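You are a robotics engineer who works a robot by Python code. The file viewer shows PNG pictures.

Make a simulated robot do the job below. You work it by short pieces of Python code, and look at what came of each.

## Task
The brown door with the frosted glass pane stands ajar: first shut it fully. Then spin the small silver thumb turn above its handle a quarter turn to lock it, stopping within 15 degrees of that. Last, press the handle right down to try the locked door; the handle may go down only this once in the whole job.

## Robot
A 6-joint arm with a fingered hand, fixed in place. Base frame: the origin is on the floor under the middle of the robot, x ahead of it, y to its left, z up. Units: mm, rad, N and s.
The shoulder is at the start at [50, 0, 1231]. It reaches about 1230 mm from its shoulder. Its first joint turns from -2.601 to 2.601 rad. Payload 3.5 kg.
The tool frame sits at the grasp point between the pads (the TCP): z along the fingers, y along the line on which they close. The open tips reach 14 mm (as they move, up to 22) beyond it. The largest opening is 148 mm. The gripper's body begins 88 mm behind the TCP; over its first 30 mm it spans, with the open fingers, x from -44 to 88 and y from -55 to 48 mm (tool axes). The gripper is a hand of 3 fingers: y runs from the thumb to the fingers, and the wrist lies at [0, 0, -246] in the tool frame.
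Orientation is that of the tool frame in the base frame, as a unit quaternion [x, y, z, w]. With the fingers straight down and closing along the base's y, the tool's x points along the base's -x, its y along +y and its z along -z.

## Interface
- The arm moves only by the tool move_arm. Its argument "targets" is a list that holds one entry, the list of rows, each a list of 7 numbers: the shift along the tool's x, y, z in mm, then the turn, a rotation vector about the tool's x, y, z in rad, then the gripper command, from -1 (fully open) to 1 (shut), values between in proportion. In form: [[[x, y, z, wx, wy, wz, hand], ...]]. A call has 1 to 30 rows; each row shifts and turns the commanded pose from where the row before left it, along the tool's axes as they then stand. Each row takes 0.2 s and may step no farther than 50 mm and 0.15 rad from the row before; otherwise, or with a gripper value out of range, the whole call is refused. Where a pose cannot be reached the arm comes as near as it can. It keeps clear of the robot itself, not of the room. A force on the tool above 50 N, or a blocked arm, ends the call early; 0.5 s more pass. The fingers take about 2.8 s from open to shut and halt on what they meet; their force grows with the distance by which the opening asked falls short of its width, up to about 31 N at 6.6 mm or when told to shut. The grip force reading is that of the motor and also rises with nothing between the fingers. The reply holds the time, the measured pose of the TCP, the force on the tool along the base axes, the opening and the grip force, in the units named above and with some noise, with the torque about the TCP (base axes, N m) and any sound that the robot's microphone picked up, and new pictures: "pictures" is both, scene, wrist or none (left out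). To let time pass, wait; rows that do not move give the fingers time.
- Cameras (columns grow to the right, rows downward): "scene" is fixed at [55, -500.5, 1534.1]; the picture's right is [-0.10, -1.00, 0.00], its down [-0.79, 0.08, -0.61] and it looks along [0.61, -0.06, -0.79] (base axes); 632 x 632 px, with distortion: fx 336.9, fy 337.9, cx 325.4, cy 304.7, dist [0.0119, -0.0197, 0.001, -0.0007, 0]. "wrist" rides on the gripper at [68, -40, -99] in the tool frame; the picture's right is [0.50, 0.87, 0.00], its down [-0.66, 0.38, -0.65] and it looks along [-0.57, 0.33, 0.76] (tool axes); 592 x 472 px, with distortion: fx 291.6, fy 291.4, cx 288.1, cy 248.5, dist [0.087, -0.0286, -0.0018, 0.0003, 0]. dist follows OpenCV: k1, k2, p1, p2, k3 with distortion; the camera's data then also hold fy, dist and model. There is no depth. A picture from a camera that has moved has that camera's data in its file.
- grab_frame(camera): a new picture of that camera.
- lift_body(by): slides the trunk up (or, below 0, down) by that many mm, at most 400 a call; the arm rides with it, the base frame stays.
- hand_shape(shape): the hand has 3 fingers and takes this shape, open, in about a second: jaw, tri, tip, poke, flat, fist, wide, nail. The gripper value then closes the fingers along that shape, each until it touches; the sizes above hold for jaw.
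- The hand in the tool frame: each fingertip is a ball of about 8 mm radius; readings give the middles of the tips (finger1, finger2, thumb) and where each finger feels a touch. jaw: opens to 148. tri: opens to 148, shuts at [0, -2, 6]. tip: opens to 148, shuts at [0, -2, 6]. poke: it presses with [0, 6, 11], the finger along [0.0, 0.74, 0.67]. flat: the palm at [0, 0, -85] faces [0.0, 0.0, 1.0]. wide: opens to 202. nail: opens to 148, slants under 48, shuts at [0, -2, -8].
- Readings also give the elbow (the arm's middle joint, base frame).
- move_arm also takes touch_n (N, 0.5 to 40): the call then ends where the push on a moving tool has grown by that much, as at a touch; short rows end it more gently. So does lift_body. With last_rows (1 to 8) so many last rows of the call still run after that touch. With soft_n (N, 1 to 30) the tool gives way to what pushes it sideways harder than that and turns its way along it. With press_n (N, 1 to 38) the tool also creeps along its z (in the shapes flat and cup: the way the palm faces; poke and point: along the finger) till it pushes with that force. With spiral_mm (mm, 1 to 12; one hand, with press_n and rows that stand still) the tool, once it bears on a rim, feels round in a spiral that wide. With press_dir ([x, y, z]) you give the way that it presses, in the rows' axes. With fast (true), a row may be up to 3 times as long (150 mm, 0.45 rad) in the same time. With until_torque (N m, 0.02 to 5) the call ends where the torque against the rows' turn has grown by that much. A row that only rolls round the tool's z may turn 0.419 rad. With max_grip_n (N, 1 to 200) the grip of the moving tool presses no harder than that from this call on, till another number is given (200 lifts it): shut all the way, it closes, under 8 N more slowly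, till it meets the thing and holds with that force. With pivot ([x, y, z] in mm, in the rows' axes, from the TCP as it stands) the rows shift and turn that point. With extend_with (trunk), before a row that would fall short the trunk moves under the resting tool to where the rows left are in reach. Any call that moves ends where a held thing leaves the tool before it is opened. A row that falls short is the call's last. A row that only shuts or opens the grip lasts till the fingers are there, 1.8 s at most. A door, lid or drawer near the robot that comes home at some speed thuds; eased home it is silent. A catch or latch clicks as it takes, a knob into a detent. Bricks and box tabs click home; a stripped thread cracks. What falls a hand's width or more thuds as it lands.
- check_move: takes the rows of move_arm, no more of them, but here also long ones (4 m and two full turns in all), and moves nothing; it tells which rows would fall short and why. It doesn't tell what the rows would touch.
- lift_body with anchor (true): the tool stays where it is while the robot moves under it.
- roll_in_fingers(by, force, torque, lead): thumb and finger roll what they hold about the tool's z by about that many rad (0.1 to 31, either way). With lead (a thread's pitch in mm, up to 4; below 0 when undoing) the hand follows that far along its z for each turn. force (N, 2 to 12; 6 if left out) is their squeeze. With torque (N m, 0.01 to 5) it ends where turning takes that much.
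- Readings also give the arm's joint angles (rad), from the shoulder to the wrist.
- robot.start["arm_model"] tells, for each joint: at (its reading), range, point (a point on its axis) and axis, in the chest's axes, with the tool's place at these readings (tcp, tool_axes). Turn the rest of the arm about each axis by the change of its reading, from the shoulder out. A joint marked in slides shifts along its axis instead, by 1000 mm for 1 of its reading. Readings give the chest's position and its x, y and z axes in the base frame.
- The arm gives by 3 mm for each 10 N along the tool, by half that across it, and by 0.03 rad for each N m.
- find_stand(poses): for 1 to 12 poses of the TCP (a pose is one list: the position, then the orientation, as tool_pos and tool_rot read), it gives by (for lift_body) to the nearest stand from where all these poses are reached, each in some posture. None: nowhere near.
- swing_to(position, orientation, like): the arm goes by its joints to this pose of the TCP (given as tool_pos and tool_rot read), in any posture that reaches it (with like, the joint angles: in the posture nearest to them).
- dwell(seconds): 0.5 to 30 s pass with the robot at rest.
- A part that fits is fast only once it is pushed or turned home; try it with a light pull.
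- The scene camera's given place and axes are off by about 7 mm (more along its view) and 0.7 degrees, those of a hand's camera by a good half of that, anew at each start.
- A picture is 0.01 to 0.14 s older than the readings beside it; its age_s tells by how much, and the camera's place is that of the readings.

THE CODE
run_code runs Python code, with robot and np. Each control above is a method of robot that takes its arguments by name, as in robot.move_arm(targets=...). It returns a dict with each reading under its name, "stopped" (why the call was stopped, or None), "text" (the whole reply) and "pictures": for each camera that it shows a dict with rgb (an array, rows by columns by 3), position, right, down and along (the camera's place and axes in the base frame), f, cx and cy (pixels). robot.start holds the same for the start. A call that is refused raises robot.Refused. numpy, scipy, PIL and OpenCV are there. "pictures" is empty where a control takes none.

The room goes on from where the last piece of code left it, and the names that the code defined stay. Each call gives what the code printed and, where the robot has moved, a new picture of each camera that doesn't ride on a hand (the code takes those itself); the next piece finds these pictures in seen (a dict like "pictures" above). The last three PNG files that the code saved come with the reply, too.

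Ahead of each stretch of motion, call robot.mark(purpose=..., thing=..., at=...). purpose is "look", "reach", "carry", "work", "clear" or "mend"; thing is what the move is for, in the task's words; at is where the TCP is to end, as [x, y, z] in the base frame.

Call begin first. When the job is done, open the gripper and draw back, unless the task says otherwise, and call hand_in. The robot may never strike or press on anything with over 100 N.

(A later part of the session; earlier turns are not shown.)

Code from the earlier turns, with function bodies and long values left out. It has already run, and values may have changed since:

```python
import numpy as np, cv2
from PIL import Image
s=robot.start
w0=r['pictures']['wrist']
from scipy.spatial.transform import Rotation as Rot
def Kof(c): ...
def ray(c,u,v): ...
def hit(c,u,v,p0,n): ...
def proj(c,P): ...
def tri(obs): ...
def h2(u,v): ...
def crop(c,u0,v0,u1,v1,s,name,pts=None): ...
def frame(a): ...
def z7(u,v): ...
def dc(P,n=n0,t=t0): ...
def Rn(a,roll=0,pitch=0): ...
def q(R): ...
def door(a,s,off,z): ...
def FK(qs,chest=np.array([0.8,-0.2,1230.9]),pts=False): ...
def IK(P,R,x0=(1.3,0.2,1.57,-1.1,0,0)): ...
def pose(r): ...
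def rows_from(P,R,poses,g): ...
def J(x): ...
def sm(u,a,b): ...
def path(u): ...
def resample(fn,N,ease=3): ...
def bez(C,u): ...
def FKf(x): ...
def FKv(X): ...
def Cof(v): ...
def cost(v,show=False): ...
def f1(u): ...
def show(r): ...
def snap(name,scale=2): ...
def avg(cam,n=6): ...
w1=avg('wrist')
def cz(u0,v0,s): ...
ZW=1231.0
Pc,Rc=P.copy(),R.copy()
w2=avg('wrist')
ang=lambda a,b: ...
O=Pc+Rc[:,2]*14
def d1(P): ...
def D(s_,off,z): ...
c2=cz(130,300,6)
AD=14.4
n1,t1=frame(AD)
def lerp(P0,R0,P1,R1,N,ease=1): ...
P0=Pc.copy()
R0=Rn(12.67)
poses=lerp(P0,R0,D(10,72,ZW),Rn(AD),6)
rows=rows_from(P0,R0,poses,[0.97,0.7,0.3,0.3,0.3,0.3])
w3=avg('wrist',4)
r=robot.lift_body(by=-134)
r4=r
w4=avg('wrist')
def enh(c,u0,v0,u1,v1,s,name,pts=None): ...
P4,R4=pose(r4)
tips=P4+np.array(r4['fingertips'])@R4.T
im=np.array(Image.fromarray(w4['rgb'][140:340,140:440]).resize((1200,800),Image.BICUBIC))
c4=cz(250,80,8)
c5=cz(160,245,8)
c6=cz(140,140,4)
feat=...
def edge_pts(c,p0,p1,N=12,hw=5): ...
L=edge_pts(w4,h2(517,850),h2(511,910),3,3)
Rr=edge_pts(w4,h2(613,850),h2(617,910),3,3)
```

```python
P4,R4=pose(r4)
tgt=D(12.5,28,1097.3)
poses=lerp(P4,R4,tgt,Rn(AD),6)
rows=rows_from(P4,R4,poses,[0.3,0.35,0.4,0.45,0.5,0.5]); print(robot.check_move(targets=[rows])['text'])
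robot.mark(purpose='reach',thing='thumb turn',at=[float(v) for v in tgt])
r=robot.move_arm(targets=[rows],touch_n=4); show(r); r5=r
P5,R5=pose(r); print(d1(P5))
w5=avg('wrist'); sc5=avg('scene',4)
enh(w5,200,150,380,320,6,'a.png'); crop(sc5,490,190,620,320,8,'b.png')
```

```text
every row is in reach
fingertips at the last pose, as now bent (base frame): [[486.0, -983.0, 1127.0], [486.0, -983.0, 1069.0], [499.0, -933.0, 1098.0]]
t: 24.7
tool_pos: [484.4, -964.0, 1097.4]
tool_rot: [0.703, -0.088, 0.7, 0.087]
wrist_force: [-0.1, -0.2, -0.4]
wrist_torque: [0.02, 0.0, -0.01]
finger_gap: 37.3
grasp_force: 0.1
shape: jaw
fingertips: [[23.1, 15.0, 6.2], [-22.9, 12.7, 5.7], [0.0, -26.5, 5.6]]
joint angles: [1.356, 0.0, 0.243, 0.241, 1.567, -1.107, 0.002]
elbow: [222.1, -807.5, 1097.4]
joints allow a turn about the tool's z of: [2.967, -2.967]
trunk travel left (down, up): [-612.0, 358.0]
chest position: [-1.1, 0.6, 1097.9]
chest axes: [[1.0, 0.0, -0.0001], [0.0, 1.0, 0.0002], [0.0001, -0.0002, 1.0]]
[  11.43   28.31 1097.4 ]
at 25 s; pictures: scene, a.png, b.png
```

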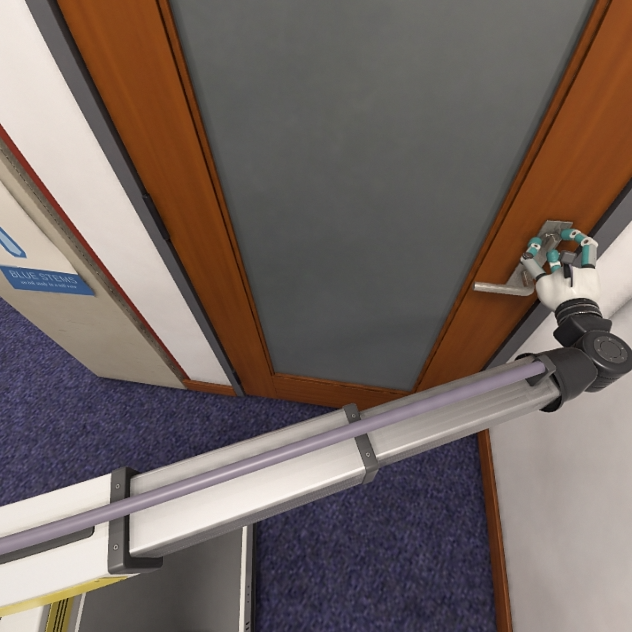

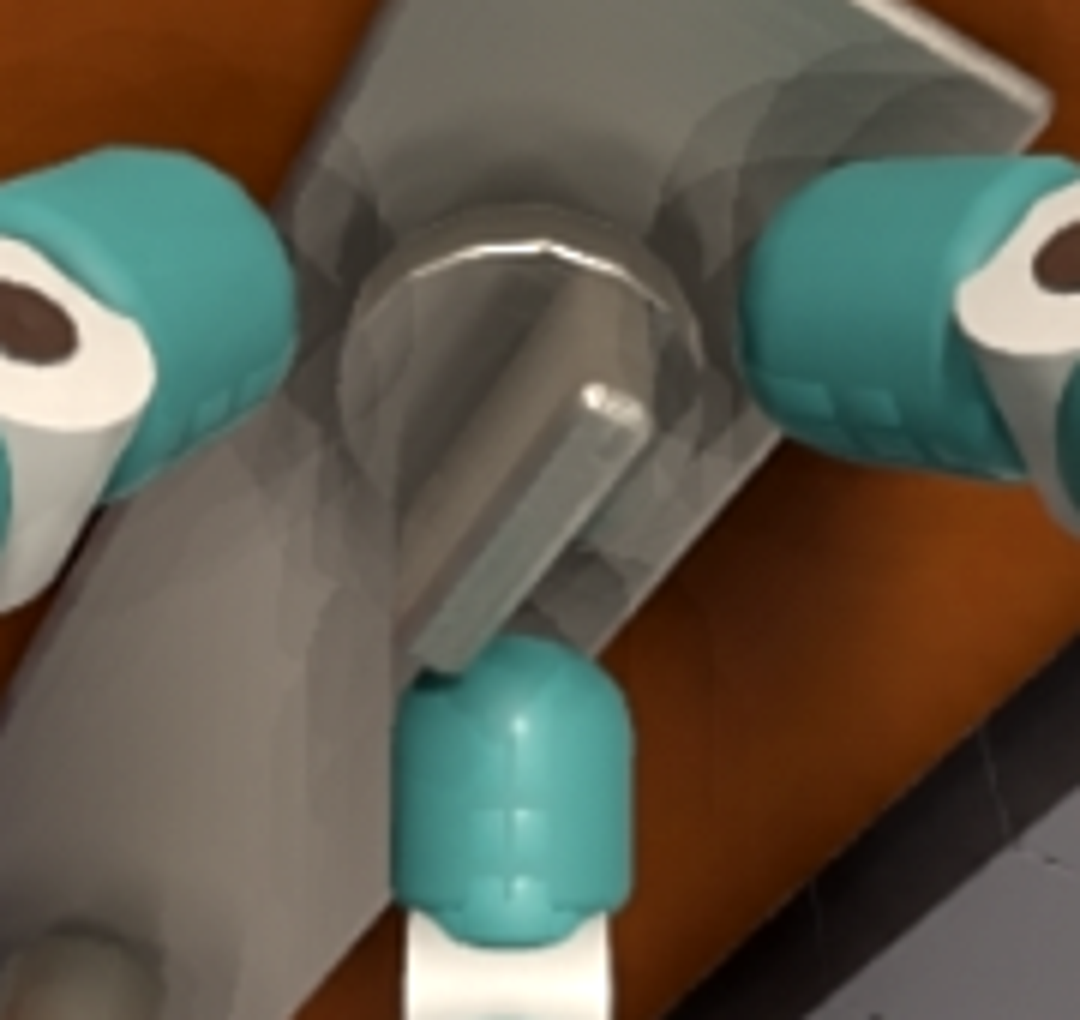

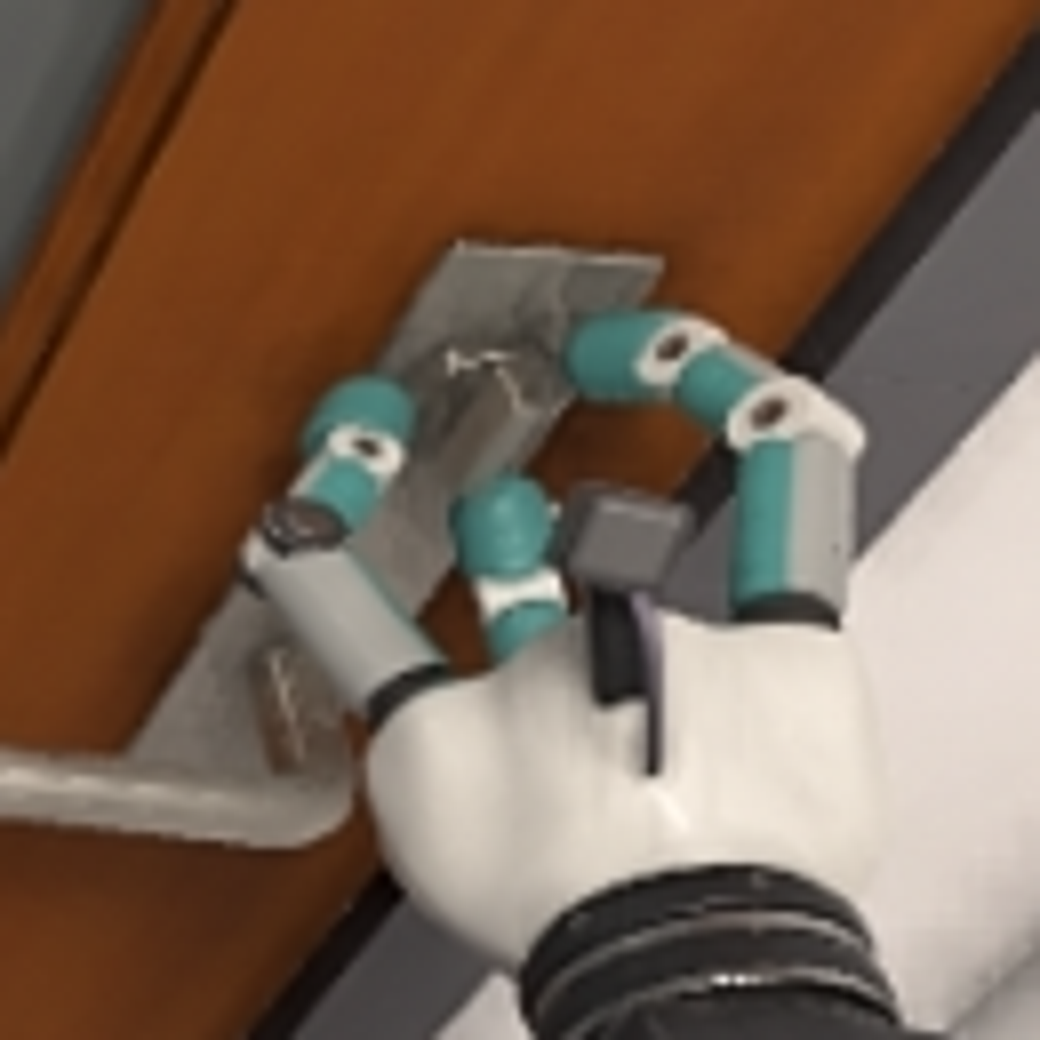

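```python
robot.mark(purpose='work',thing='thumb turn',at=[float(v) for v in P5])
r=robot.move_arm(targets=[[[0,0,0,0,0,0,1]]],max_grip_n=22); show(r); r6=r
w6=avg('wrist',4); enh(w6,200,150,380,320,6,'a.png')
```

```text
t: 26.0
tool_pos: [482.4, -965.4, 1097.8]
tool_rot: [0.702, -0.089, 0.701, 0.088]
wrist_force: [-7.8, -0.1, -0.6]
mean force: [-0.26, -0.14, 0.35]
wrist_torque: [0.01, 0.01, 0.04]
finger_gap: 18.8
grasp_force: 17.4
shape: jaw
fingertips: [[10.0, 9.9, 3.7], [-14.1, 9.6, 4.1], [-0.1, -11.6, 3.9]]
touch: [[9.4, 5.1, 9.2], [-13.7, 6.2, 10.4], [-0.6, -11.5, 9.5]]
joint angles: [1.358, 0.0, 0.243, 0.241, 1.567, -1.107, 0.002]
elbow: [224.6, -805.3, 1100.9]
joints allow a turn about the tool's z of: [2.967, -2.967]
trunk travel left (down, up): [-612.0, 358.0]
chest position: [-1.5, 0.4, 1097.9]
chest axes: [[1.0, -0.0004, 0.0003], [0.0004, 1.0, 0.0004], [-0.0003, -0.0004, 1.0]]
at 26 s; pictures: scene, a.png
```

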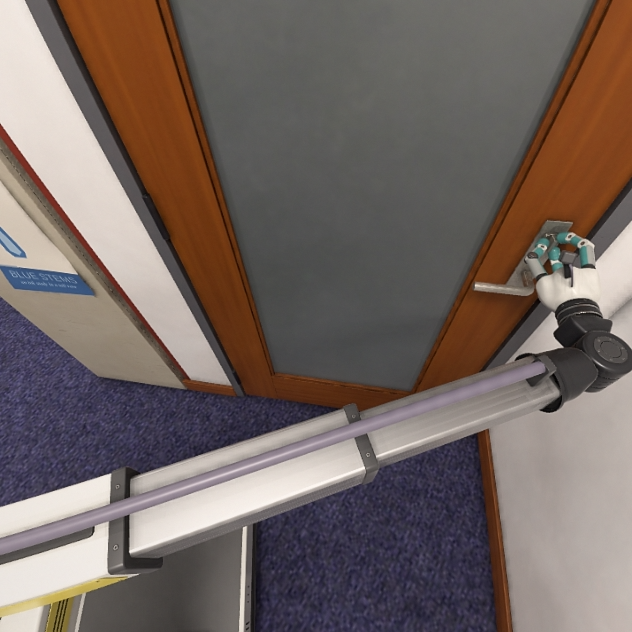

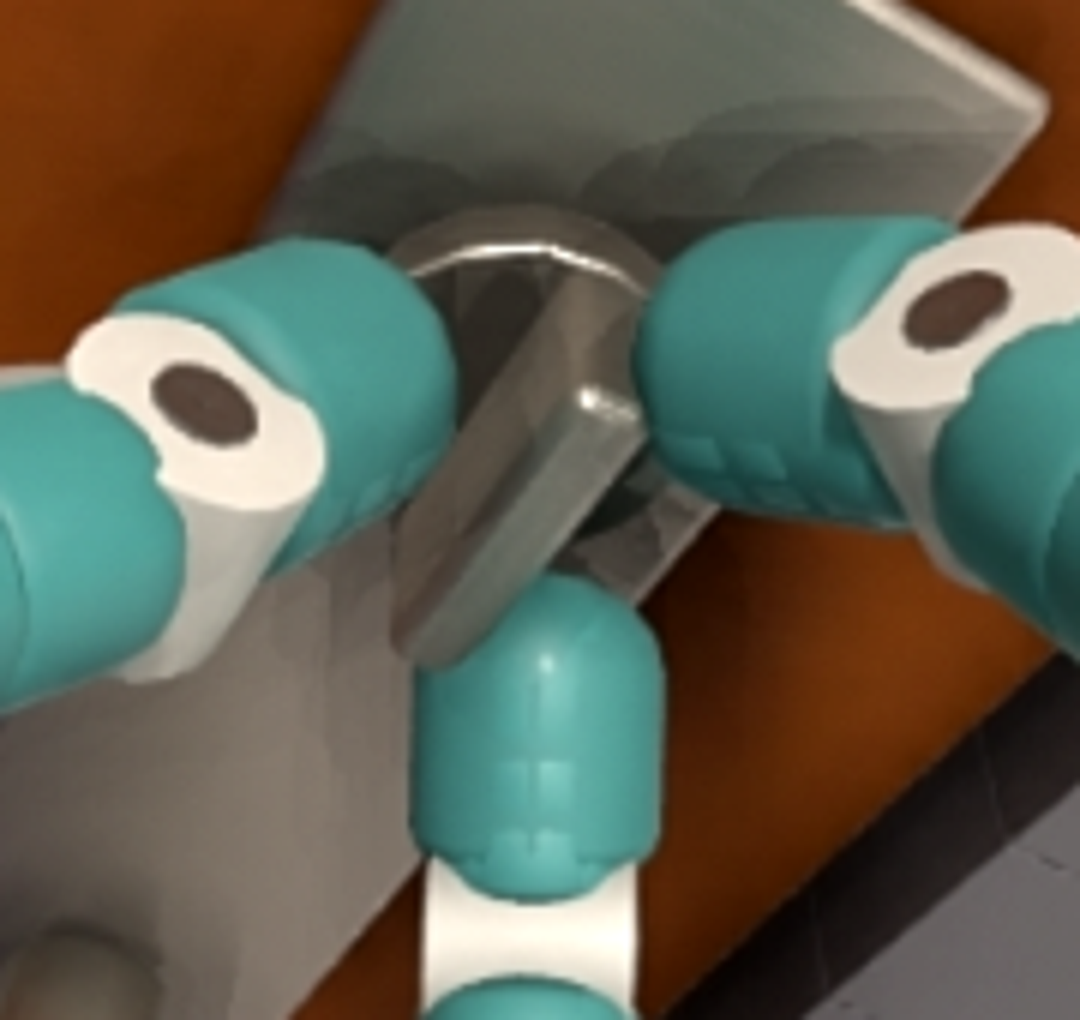

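```python
r=robot.move_arm(targets=[[[0,0,-2.5,0,0,0,1],[0,0,0,0,0,0,1]]]); show(r); r7=r
w7=avg('wrist',4); enh(w7,200,150,380,320,6,'a.png'); print(d1(pose(r)[0]))
```

```text
t: 26.9
tool_pos: [477.5, -965.5, 1096.9]
tool_rot: [0.701, -0.091, 0.701, 0.091]
wrist_force: [-9.9, -1.0, 0.5]
wrist_torque: [-0.02, 0.04, -0.02]
finger_gap: 15.7
grasp_force: 20.1
shape: jaw
fingertips: [[4.0, 6.7, 1.1], [-7.8, 6.4, 1.6], [0.0, -5.3, 0.8]]
touch: [-, -, [-0.7, -4.9, 9.0]]
joint angles: [1.363, 0.0, 0.243, 0.241, 1.569, -1.107, 0.0]
elbow: [222.4, -803.1, 1098.7]
joints allow a turn about the tool's z of: [2.967, -2.967]
trunk travel left (down, up): [-612.0, 358.0]
chest position: [-1.2, -0.5, 1098.1]
chest axes: [[1.0, -0.0006, 0.0007], [0.0006, 1.0, 0.0007], [-0.0007, -0.0007, 1.0]]
[  14.6    34.62 1096.9 ]
at 27 s; pictures: scene, a.png
```

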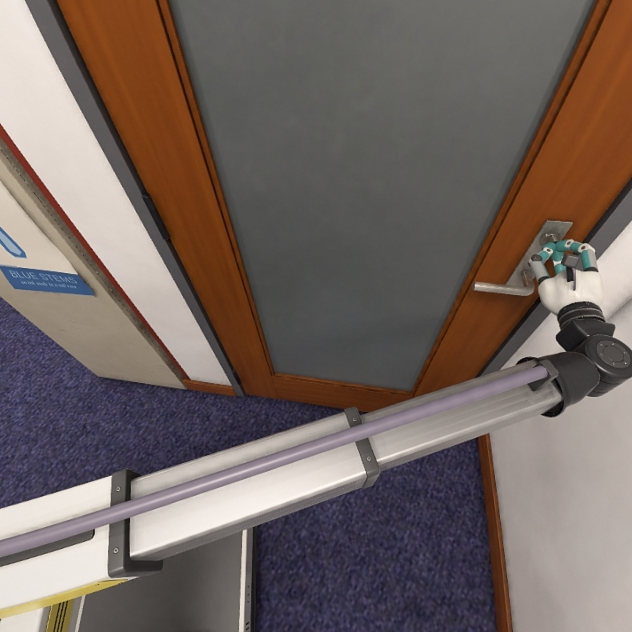

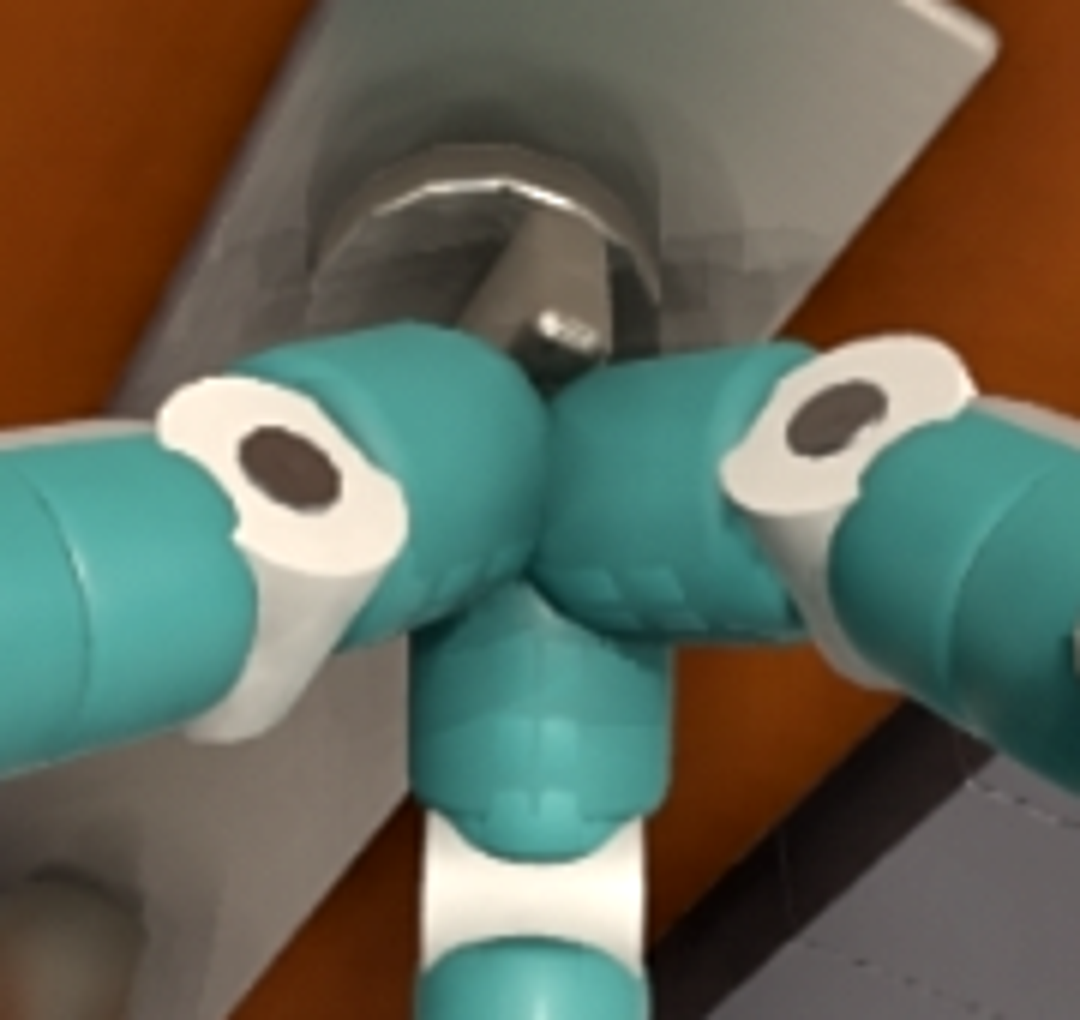

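```python
w7b=avg('wrist',4); sc7=avg('scene',4)
print([ (k,c['age_s']) for k,c in dict(w5=w5,w6=w6,w7=w7,w7b=w7b).items()])
for k,c in dict(w2=w2,w3=w3,w4=w4,w5=w5,w6=w6,w7=w7,w7b=w7b).items(): print(k,d1(c['position']),np.array(c['along']).round(4).tolist())
c7=cz(200,150,6)
feat['plTR']+=[(w5,*c7(1047,103))]; feat['ttT']+=[(w5,*c7(612,402))]; feat['ttB']+=[(w5,*c7(437,662))]; feat['ttbaseT']+=[(w5,*c7(605,285))]
for k,o_ in feat.items():
    P,e=tri(o_); print(k,d1(P),np.array(e).ravel())
# overlay of the fingertip balls on the open hand and at 37 mm
def balls(c,r,rad=8,shift=np.zeros(3)):
    P,R=pose(r); out=[]
    for T in P+(np.array(r['fingertips'])-shift)@R.T:
        d=T-c['position']; dn=d/np.linalg.norm(d); e1=np.cross(dn,[0.1,0,1]); e1/=np.linalg.norm(e1); e2=np.cross(dn,e1)
        out+=list(proj(c,np.array([T+rad*(np.cos(a)*e1+np.sin(a)*e2) for a in np.linspace(0,6.28,24)]+[T])))
    return out
sh=np.array([1.5,2.6,0])
crop(w0,0,70,592,380,2,'a.png',balls(w0,s,8,sh)); crop(w7b,190,150,390,330,6,'b.png',balls(w7b,r7,8,sh)); crop(sc7,500,200,620,320,8,'c.png')
```

```text
[('w5', 0.091), ('w6', 0.093), ('w7', 0.095), ('w7b', 0.095)]
w2 [ -37.9   112.83 1299.1 ] [0.6639, -0.4844, -0.5697]
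w3 [ -30.84  166.46 1299.9 ] [0.6559, -0.4981, -0.5671]
w4 [ -30.55  166.38 1165.8 ] [0.6552, -0.4975, -0.5686]
w5 [ -27.78  125.72 1166.3 ] [0.6512, -0.5029, -0.5683]
w6 [ -26.63  126.97 1164.7 ] [0.6497, -0.5042, -0.5688]
w7 [ -25.43  132.86 1165.4 ] [0.6488, -0.5075, -0.5669]
w7b [ -25.43  132.86 1165.4 ] [0.6488, -0.5075, -0.5669]
plTL [ -11.27   -0.13 1133.68] [ 0.75 -0.98  0.24  1.47 -1.11 -1.43]
plTR [  35.14   -0.91 1133.44] [ 1.13  1.   -0.34 -0.97 -1.61 -0.7 ]
ttT [  10.98   25.28 1108.75] [ 0.7  -1.1   0.49  1.92 -0.56 -1.47 -1.16 -0.45]
ttB [  11.19   25.48 1081.33] [ 2.3  -0.34 -0.14  1.76 -0.7  -1.18 -2.23 -1.42]
ttbaseT [  11.06    8.9  1108.31] [ 1.   -0.41  0.8   1.56 -1.18 -1.46 -1.36 -0.7 ]
necktop [   6.84    2.88 1006.61] [ 0.22 -1.04  0.02  1.49 -0.28 -0.86]
at 27 s; pictures: a.png, b.png, c.png
```

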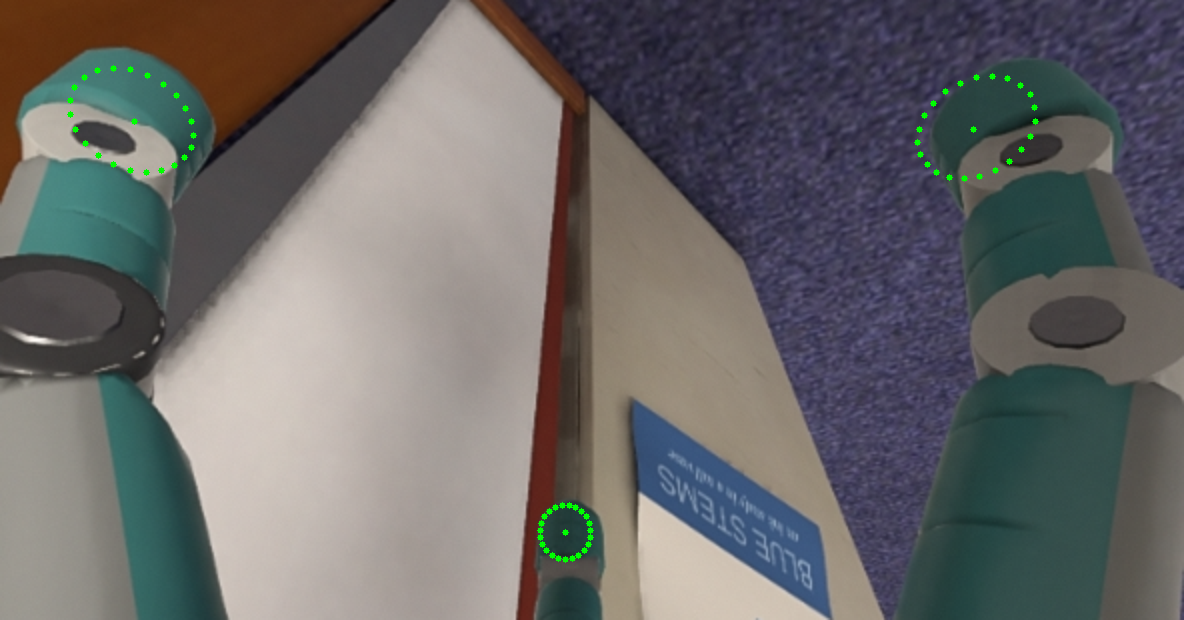

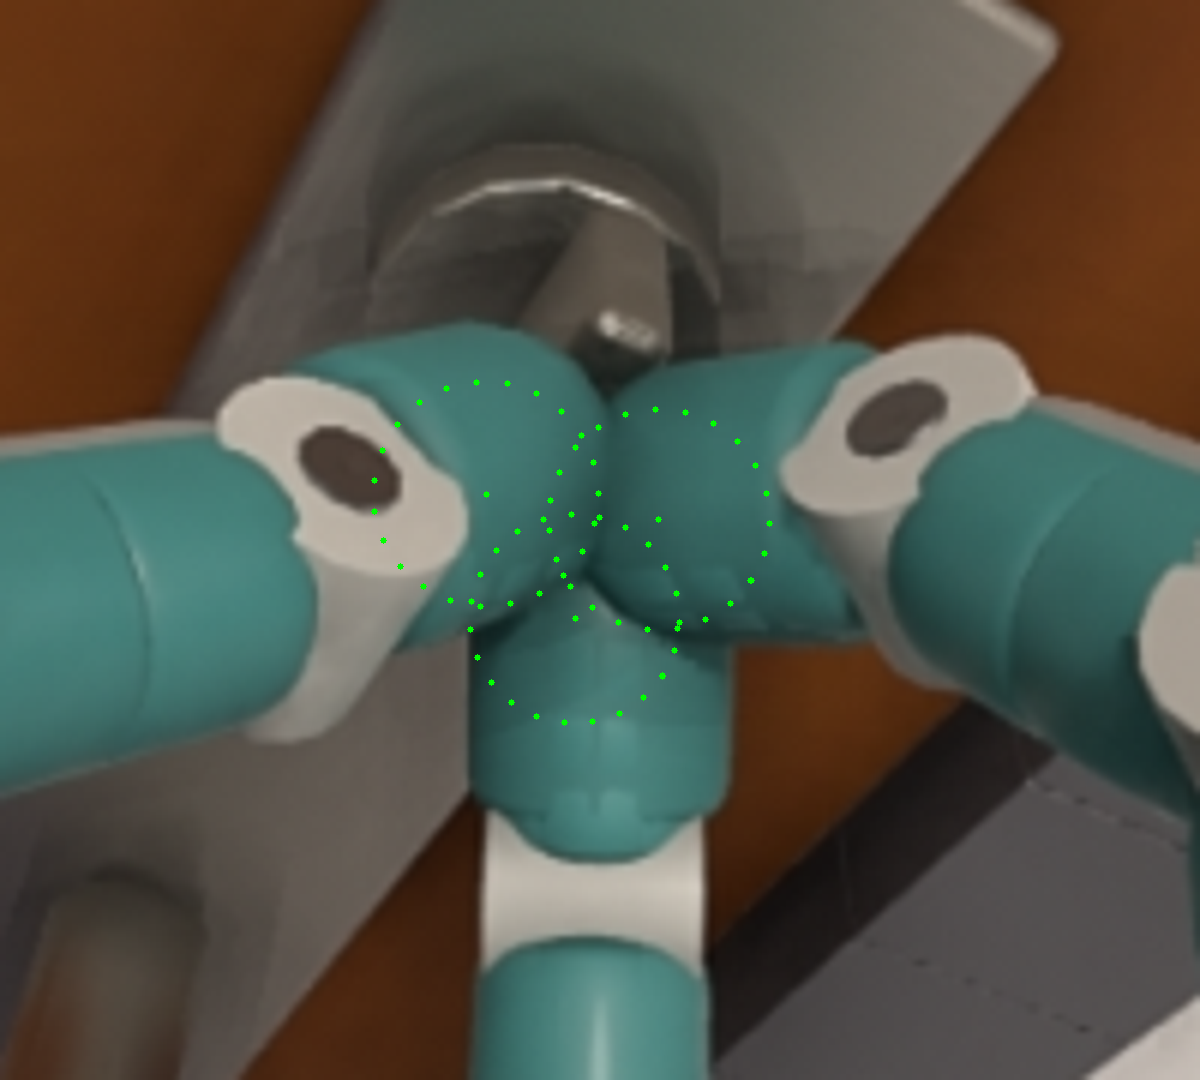

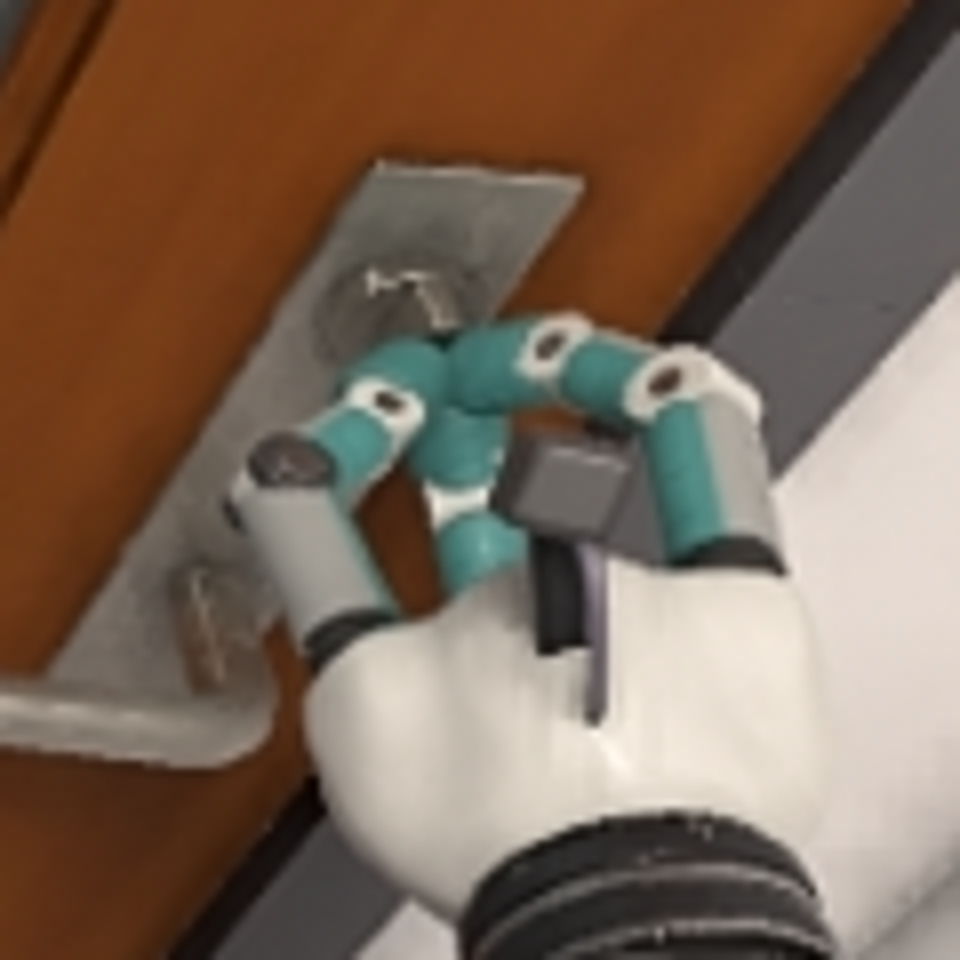

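```python
robot.mark(purpose='mend',thing='thumb turn',at=[float(v) for v in D(12.7,23.5,1096.2)])
rows=[[0,0,0,0,0,0,0.5],[-0.75,0.25,3.6,0,-0.003,0,0.5],[-0.75,0.25,3.6,0,-0.003,0,0.5],[0,0,0,0,0,0,0.5]]
r=robot.move_arm(targets=[rows]); show(r); r8=r; print(d1(pose(r)[0]))
w8=avg('wrist',4); enh(w8,200,150,380,320,6,'a.png'); print(d1(w8['position']))
```

```text
t: 29.5
tool_pos: [487.8, -967.5, 1096.5]
tool_rot: [0.702, -0.093, 0.7, 0.091]
wrist_force: [0.1, -0.2, -0.3]
wrist_torque: [0.0, -0.04, -0.02]
finger_gap: 37.7
grasp_force: 0.0
shape: jaw
fingertips: [[22.6, 12.7, 5.5], [-22.9, 12.6, 4.9], [0.0, -26.9, 6.5]]
joint angles: [1.353, 0.0, 0.244, 0.243, 1.567, -1.094, 0.002]
elbow: [226.9, -808.0, 1096.9]
joints allow a turn about the tool's z of: [2.967, -2.967]
trunk travel left (down, up): [-613.0, 357.0]
chest position: [0.4, -0.3, 1098.6]
chest axes: [[1.0, -0.0001, 0.0001], [0.0001, 1.0, 0.0001], [-0.0001, -0.0001, 1.0]]
[  13.97   24.14 1096.5 ]
[ -26.69  121.51 1165.7 ]
at 30 s; pictures: scene, a.png
```

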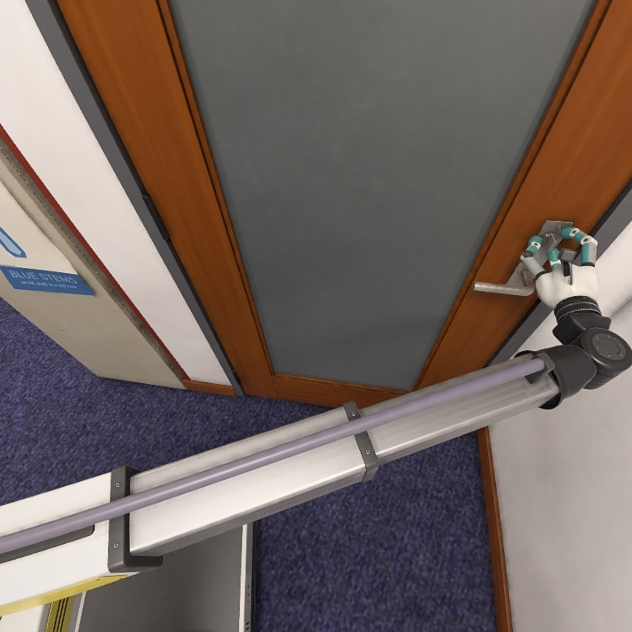

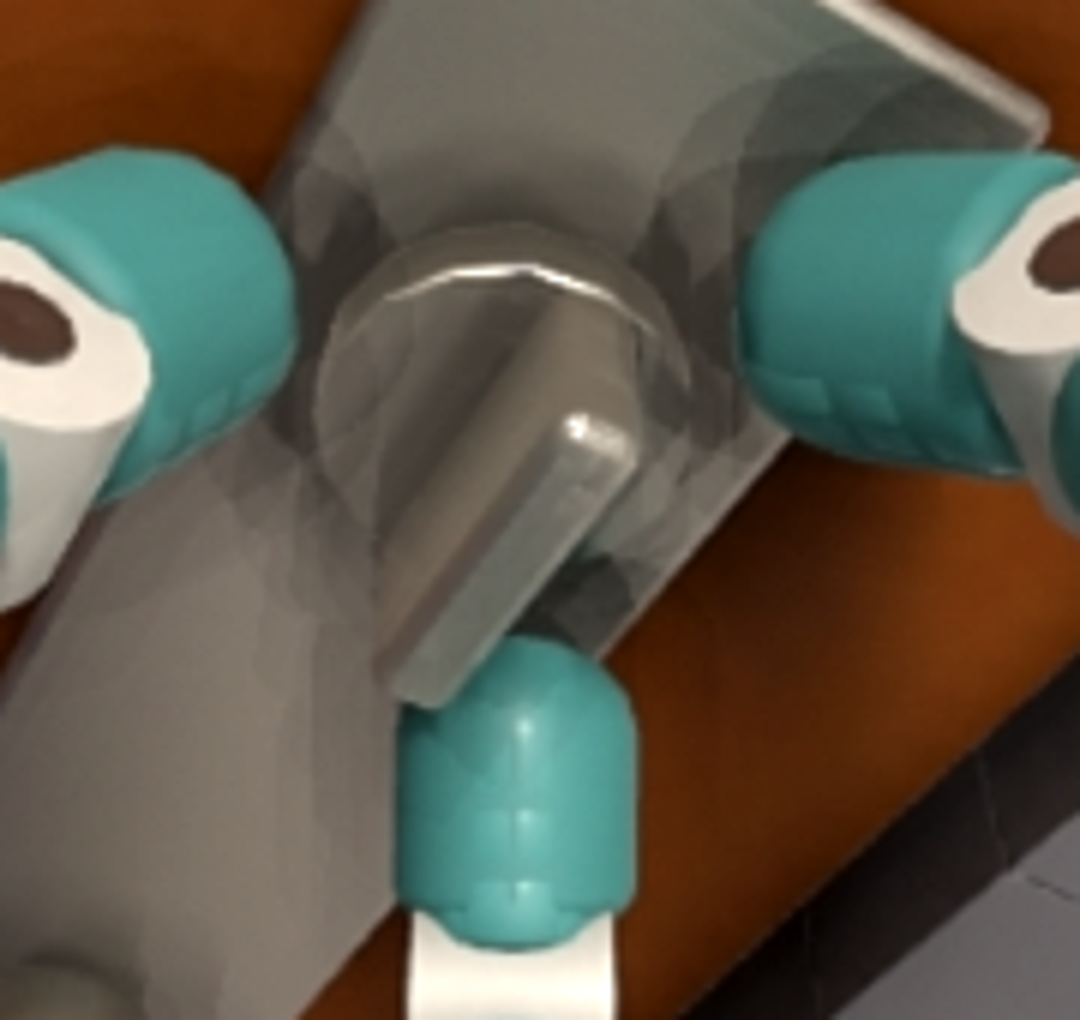

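```python
robot.mark(purpose='work',thing='thumb turn',at=[float(v) for v in D(12.7,23.5,1096.2)])
r=robot.move_arm(targets=[[[0,-1.0,0,0,0,0,0.5],[0,0,0,0,0,0,1],[0,0,0,0,0,0,1],[0,0,0,0,0,0,1]]],max_grip_n=7); show(r); r9=r; print(d1(pose(r)[0]))
w9=avg('wrist',4); enh(w9,200,150,380,320,6,'a.png'); print(d1(w9['position']),w9['age_s'])
```

```text
t: 31.7
tool_pos: [489.5, -966.2, 1097.3]
tool_rot: [0.702, -0.091, 0.7, 0.09]
wrist_force: [0.6, 0.0, 0.9]
mean force: [0.12, -0.5, -0.23]
wrist_torque: [0.03, -0.01, 0.01]
finger_gap: 23.7
grasp_force: 6.5
shape: jaw
fingertips: [[16.7, 10.0, 6.3], [-19.2, 11.0, 6.1], [-0.3, -17.8, 5.1]]
touch: [[12.8, 5.4, 5.6], [-15.1, 7.2, 7.8], [-0.7, -11.7, 7.5]]
joint angles: [1.351, 0.0, 0.244, 0.243, 1.567, -1.094, 0.003]
elbow: [228.8, -806.1, 1098.1]
joints allow a turn about the tool's z of: [2.967, -2.967]
trunk travel left (down, up): [-613.0, 357.0]
chest position: [0.5, -0.4, 1098.6]
chest axes: [[1.0, 0.0, 0.0], [0.0, 1.0, 0.0002], [0.0, -0.0002, 1.0]]
[  12.29   22.82 1097.3 ]
[ -29.02  121.7  1165.7 ] 0.102
at 32 s; pictures: scene, a.png
```

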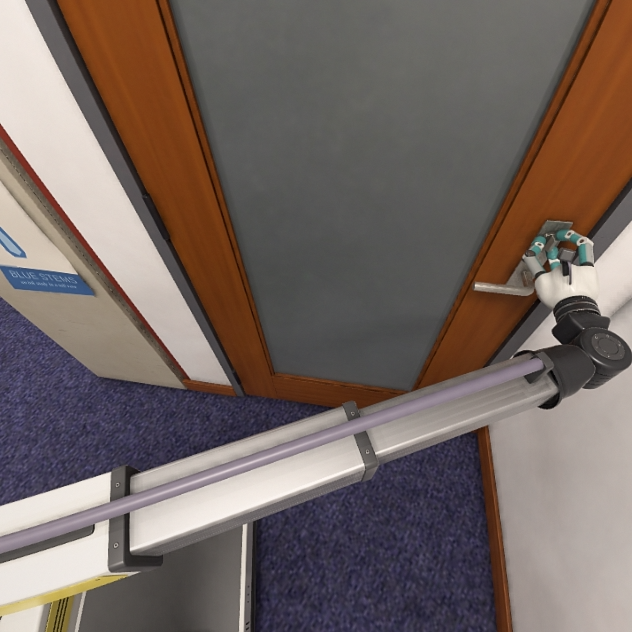

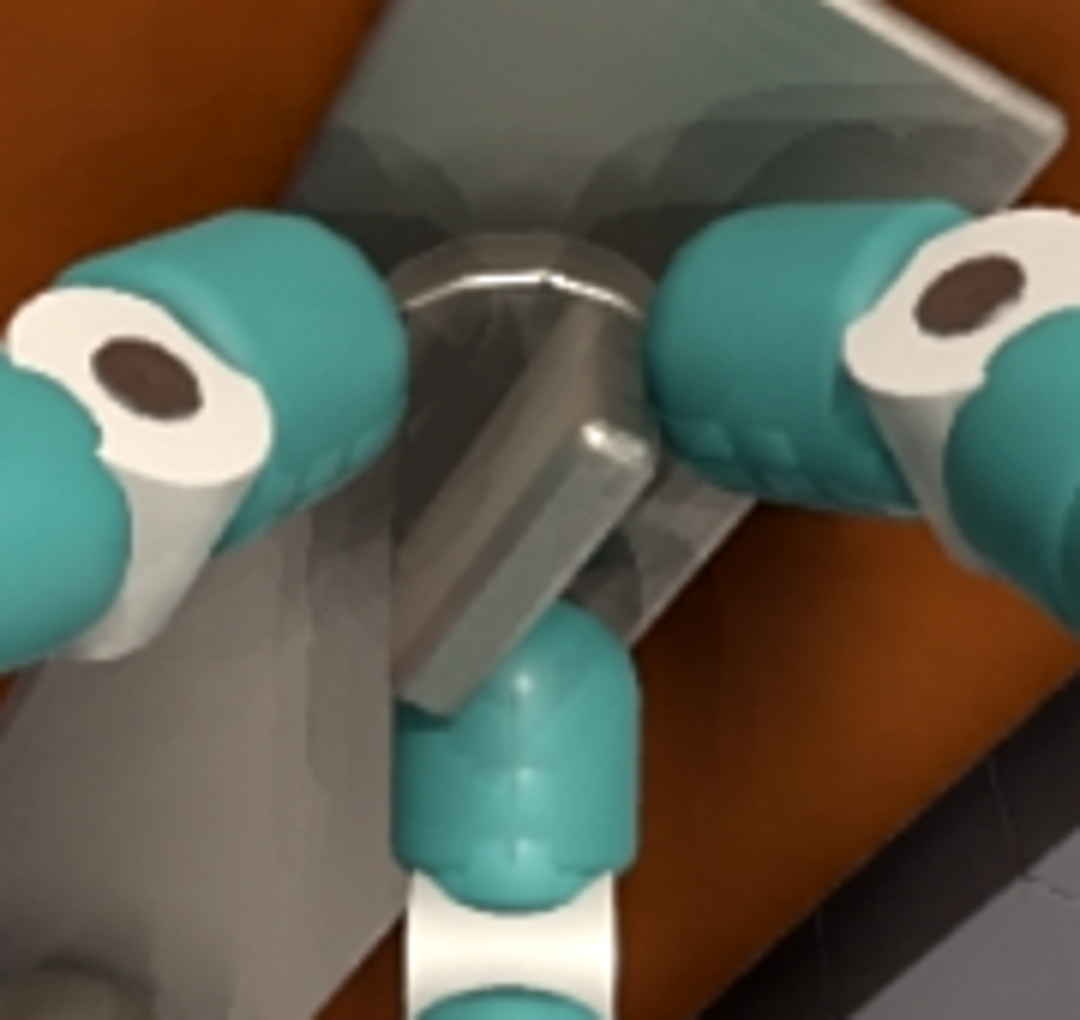

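```python
piv=[-1.3,0.7,0]
r=robot.move_arm(targets=[[[0,0,0,0,0,0.1,1]]*4],until_torque=0.3,max_grip_n=9,pivot=piv); show(r); r10=r; print(d1(pose(r)[0]))
w10=avg('wrist',4); enh(w10,200,150,380,320,6,'a.png'); print(d1(w10['position']),w10['age_s'])
```

```text
t: 33.0
tool_pos: [489.5, -966.7, 1097.0]
tool_rot: [0.672, -0.226, 0.703, -0.05]
wrist_force: [-0.2, -3.5, 0.8]
wrist_torque: [-0.04, -0.02, 0.06]
finger_gap: 24.2
grasp_force: 8.8
shape: jaw
fingertips: [[16.2, 8.5, 4.8], [-17.0, 11.6, 4.3], [-0.5, -17.6, 4.7]]
touch: [[12.5, 5.6, 5.5], [-15.4, 7.1, 6.2], [-0.4, -12.2, 6.7]]
joint angles: [1.351, 0.0, 0.244, 0.243, 1.566, -1.1, 0.4]
elbow: [232.4, -804.8, 1097.0]
joints allow a turn about the tool's z of: [2.618, -3.316]
trunk travel left (down, up): [-613.0, 357.0]
chest position: [0.4, -0.5, 1098.7]
chest axes: [[1.0, -0.0002, 0.0001], [0.0002, 1.0, 0.0002], [-0.0001, -0.0002, 1.0]]
[  12.77   22.7  1097.  ]
[   2.18  122.57 1175.5 ] 0.071
at 33 s; pictures: scene, a.png
```

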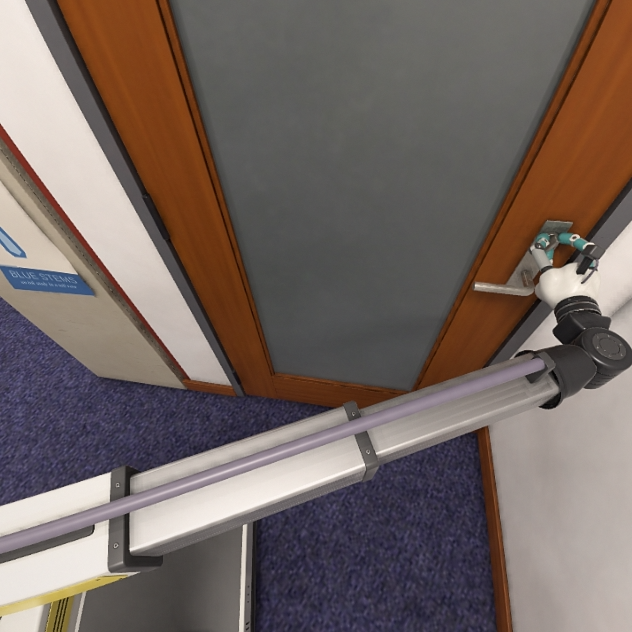

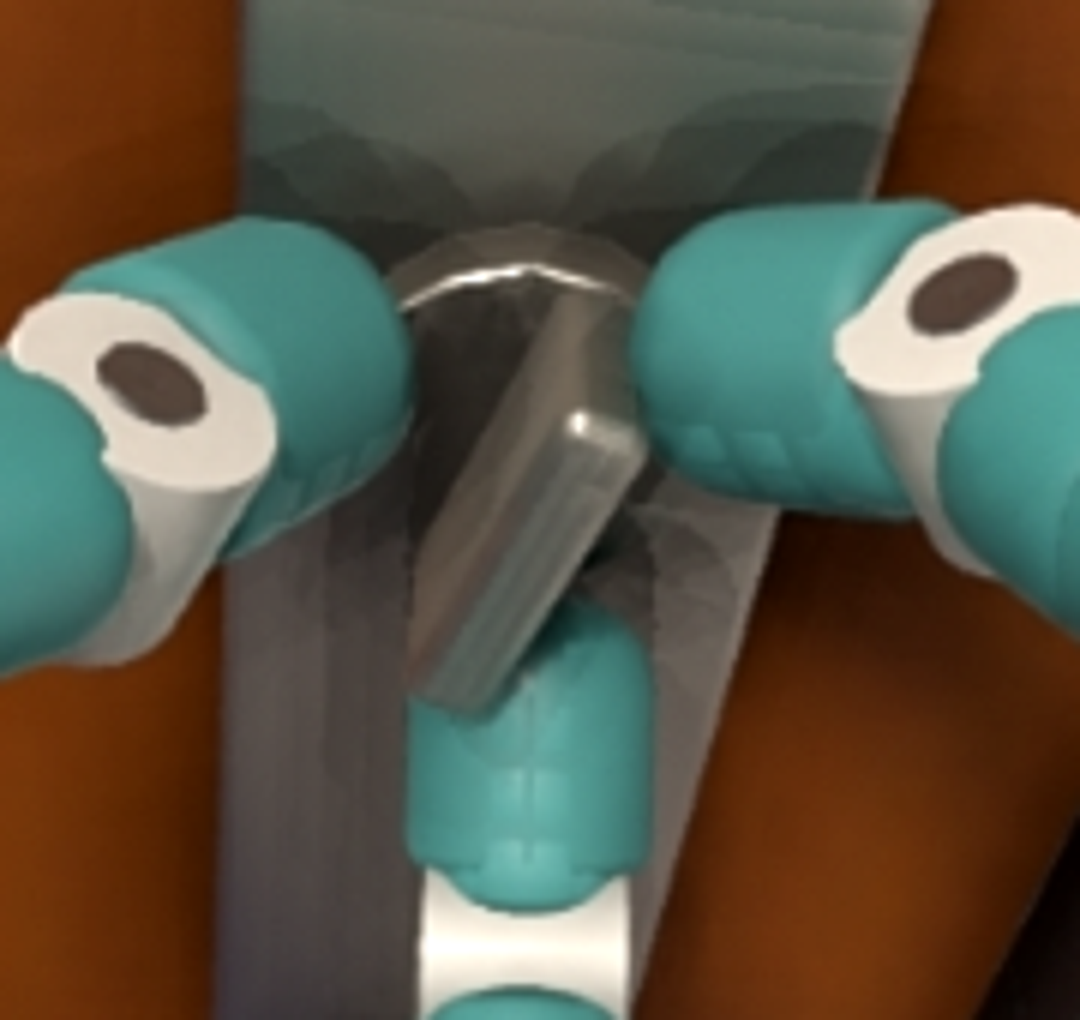

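```python
def blade(c,a,b,off=25.3):
    A=d1(hit(c,*a,O-n1*off,n1)); Bb=d1(hit(c,*b,O-n1*off,n1)); d=A-Bb
    return np.degrees(np.arctan2(d[0],d[2])),(A+Bb)/2,np.linalg.norm(d)
print(blade(w9,c7(620,440),c7(428,702))); print(blade(w10,c7(609,430),c7(455,706)))
rows=[[0,0,0,0,0,w,1] for w in [0.08]+[0.11]*10+[0.06,0.03]]
rows[0][0]=0.25; rows[0][1]=0.55
print(sum(x[5] for x in rows))
r=robot.move_arm(targets=[rows],until_torque=0.3,pivot=[-1.0,0.6,0]); show(r); r11=r; print(d1(pose(r)[0]))
w11=avg('wrist',4); enh(w11,200,150,380,320,6,'a.png'); print(d1(w11['position']),w11['age_s'])
Image.fromarray(w11['rgb']).resize((1184,944),Image.LANCZOS).save('w11.png')
```

```text
(np.float64(-0.6381119049841686), array([  11.97,   25.3 , 1093.38]), np.float64(28.66921207609131))
(np.float64(15.74563756323907), array([  12.5 ,   25.3 , 1092.68]), np.float64(28.796350278196275))
1.27
t: 36.0
tool_pos: [488.6, -967.4, 1095.8]
tool_rot: [-0.405, 0.583, -0.537, 0.457]
wrist_force: [-0.7, -0.9, 0.2]
wrist_torque: [-0.11, 0.03, -0.05]
finger_gap: 23.6
grasp_force: 9.0
shape: jaw
fingertips: [[15.1, 8.4, 5.8], [-17.2, 11.2, 5.9], [0.4, -17.9, 4.2]]
touch: [[12.3, 4.8, 7.8], [-15.6, 5.6, 5.5], [0.0, -13.1, 7.6]]
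joint angles: [1.353, 0.0, 0.244, 0.243, 1.564, -1.096, 1.672]
elbow: [230.2, -809.4, 1096.9]
joints allow a turn about the tool's z of: [1.222, -4.538]
trunk travel left (down, up): [-613.0, 357.0]
chest position: [0.6, -0.8, 1098.6]
chest axes: [[1.0, 0.0, -0.0001], [0.0, 1.0, 0.0006], [0.0001, -0.0006, 1.0]]
[  13.68   23.39 1095.8 ]
[  86.02  122.21 1129.5 ] 0.076
at 36 s; pictures: scene, a.png, w11.png
```

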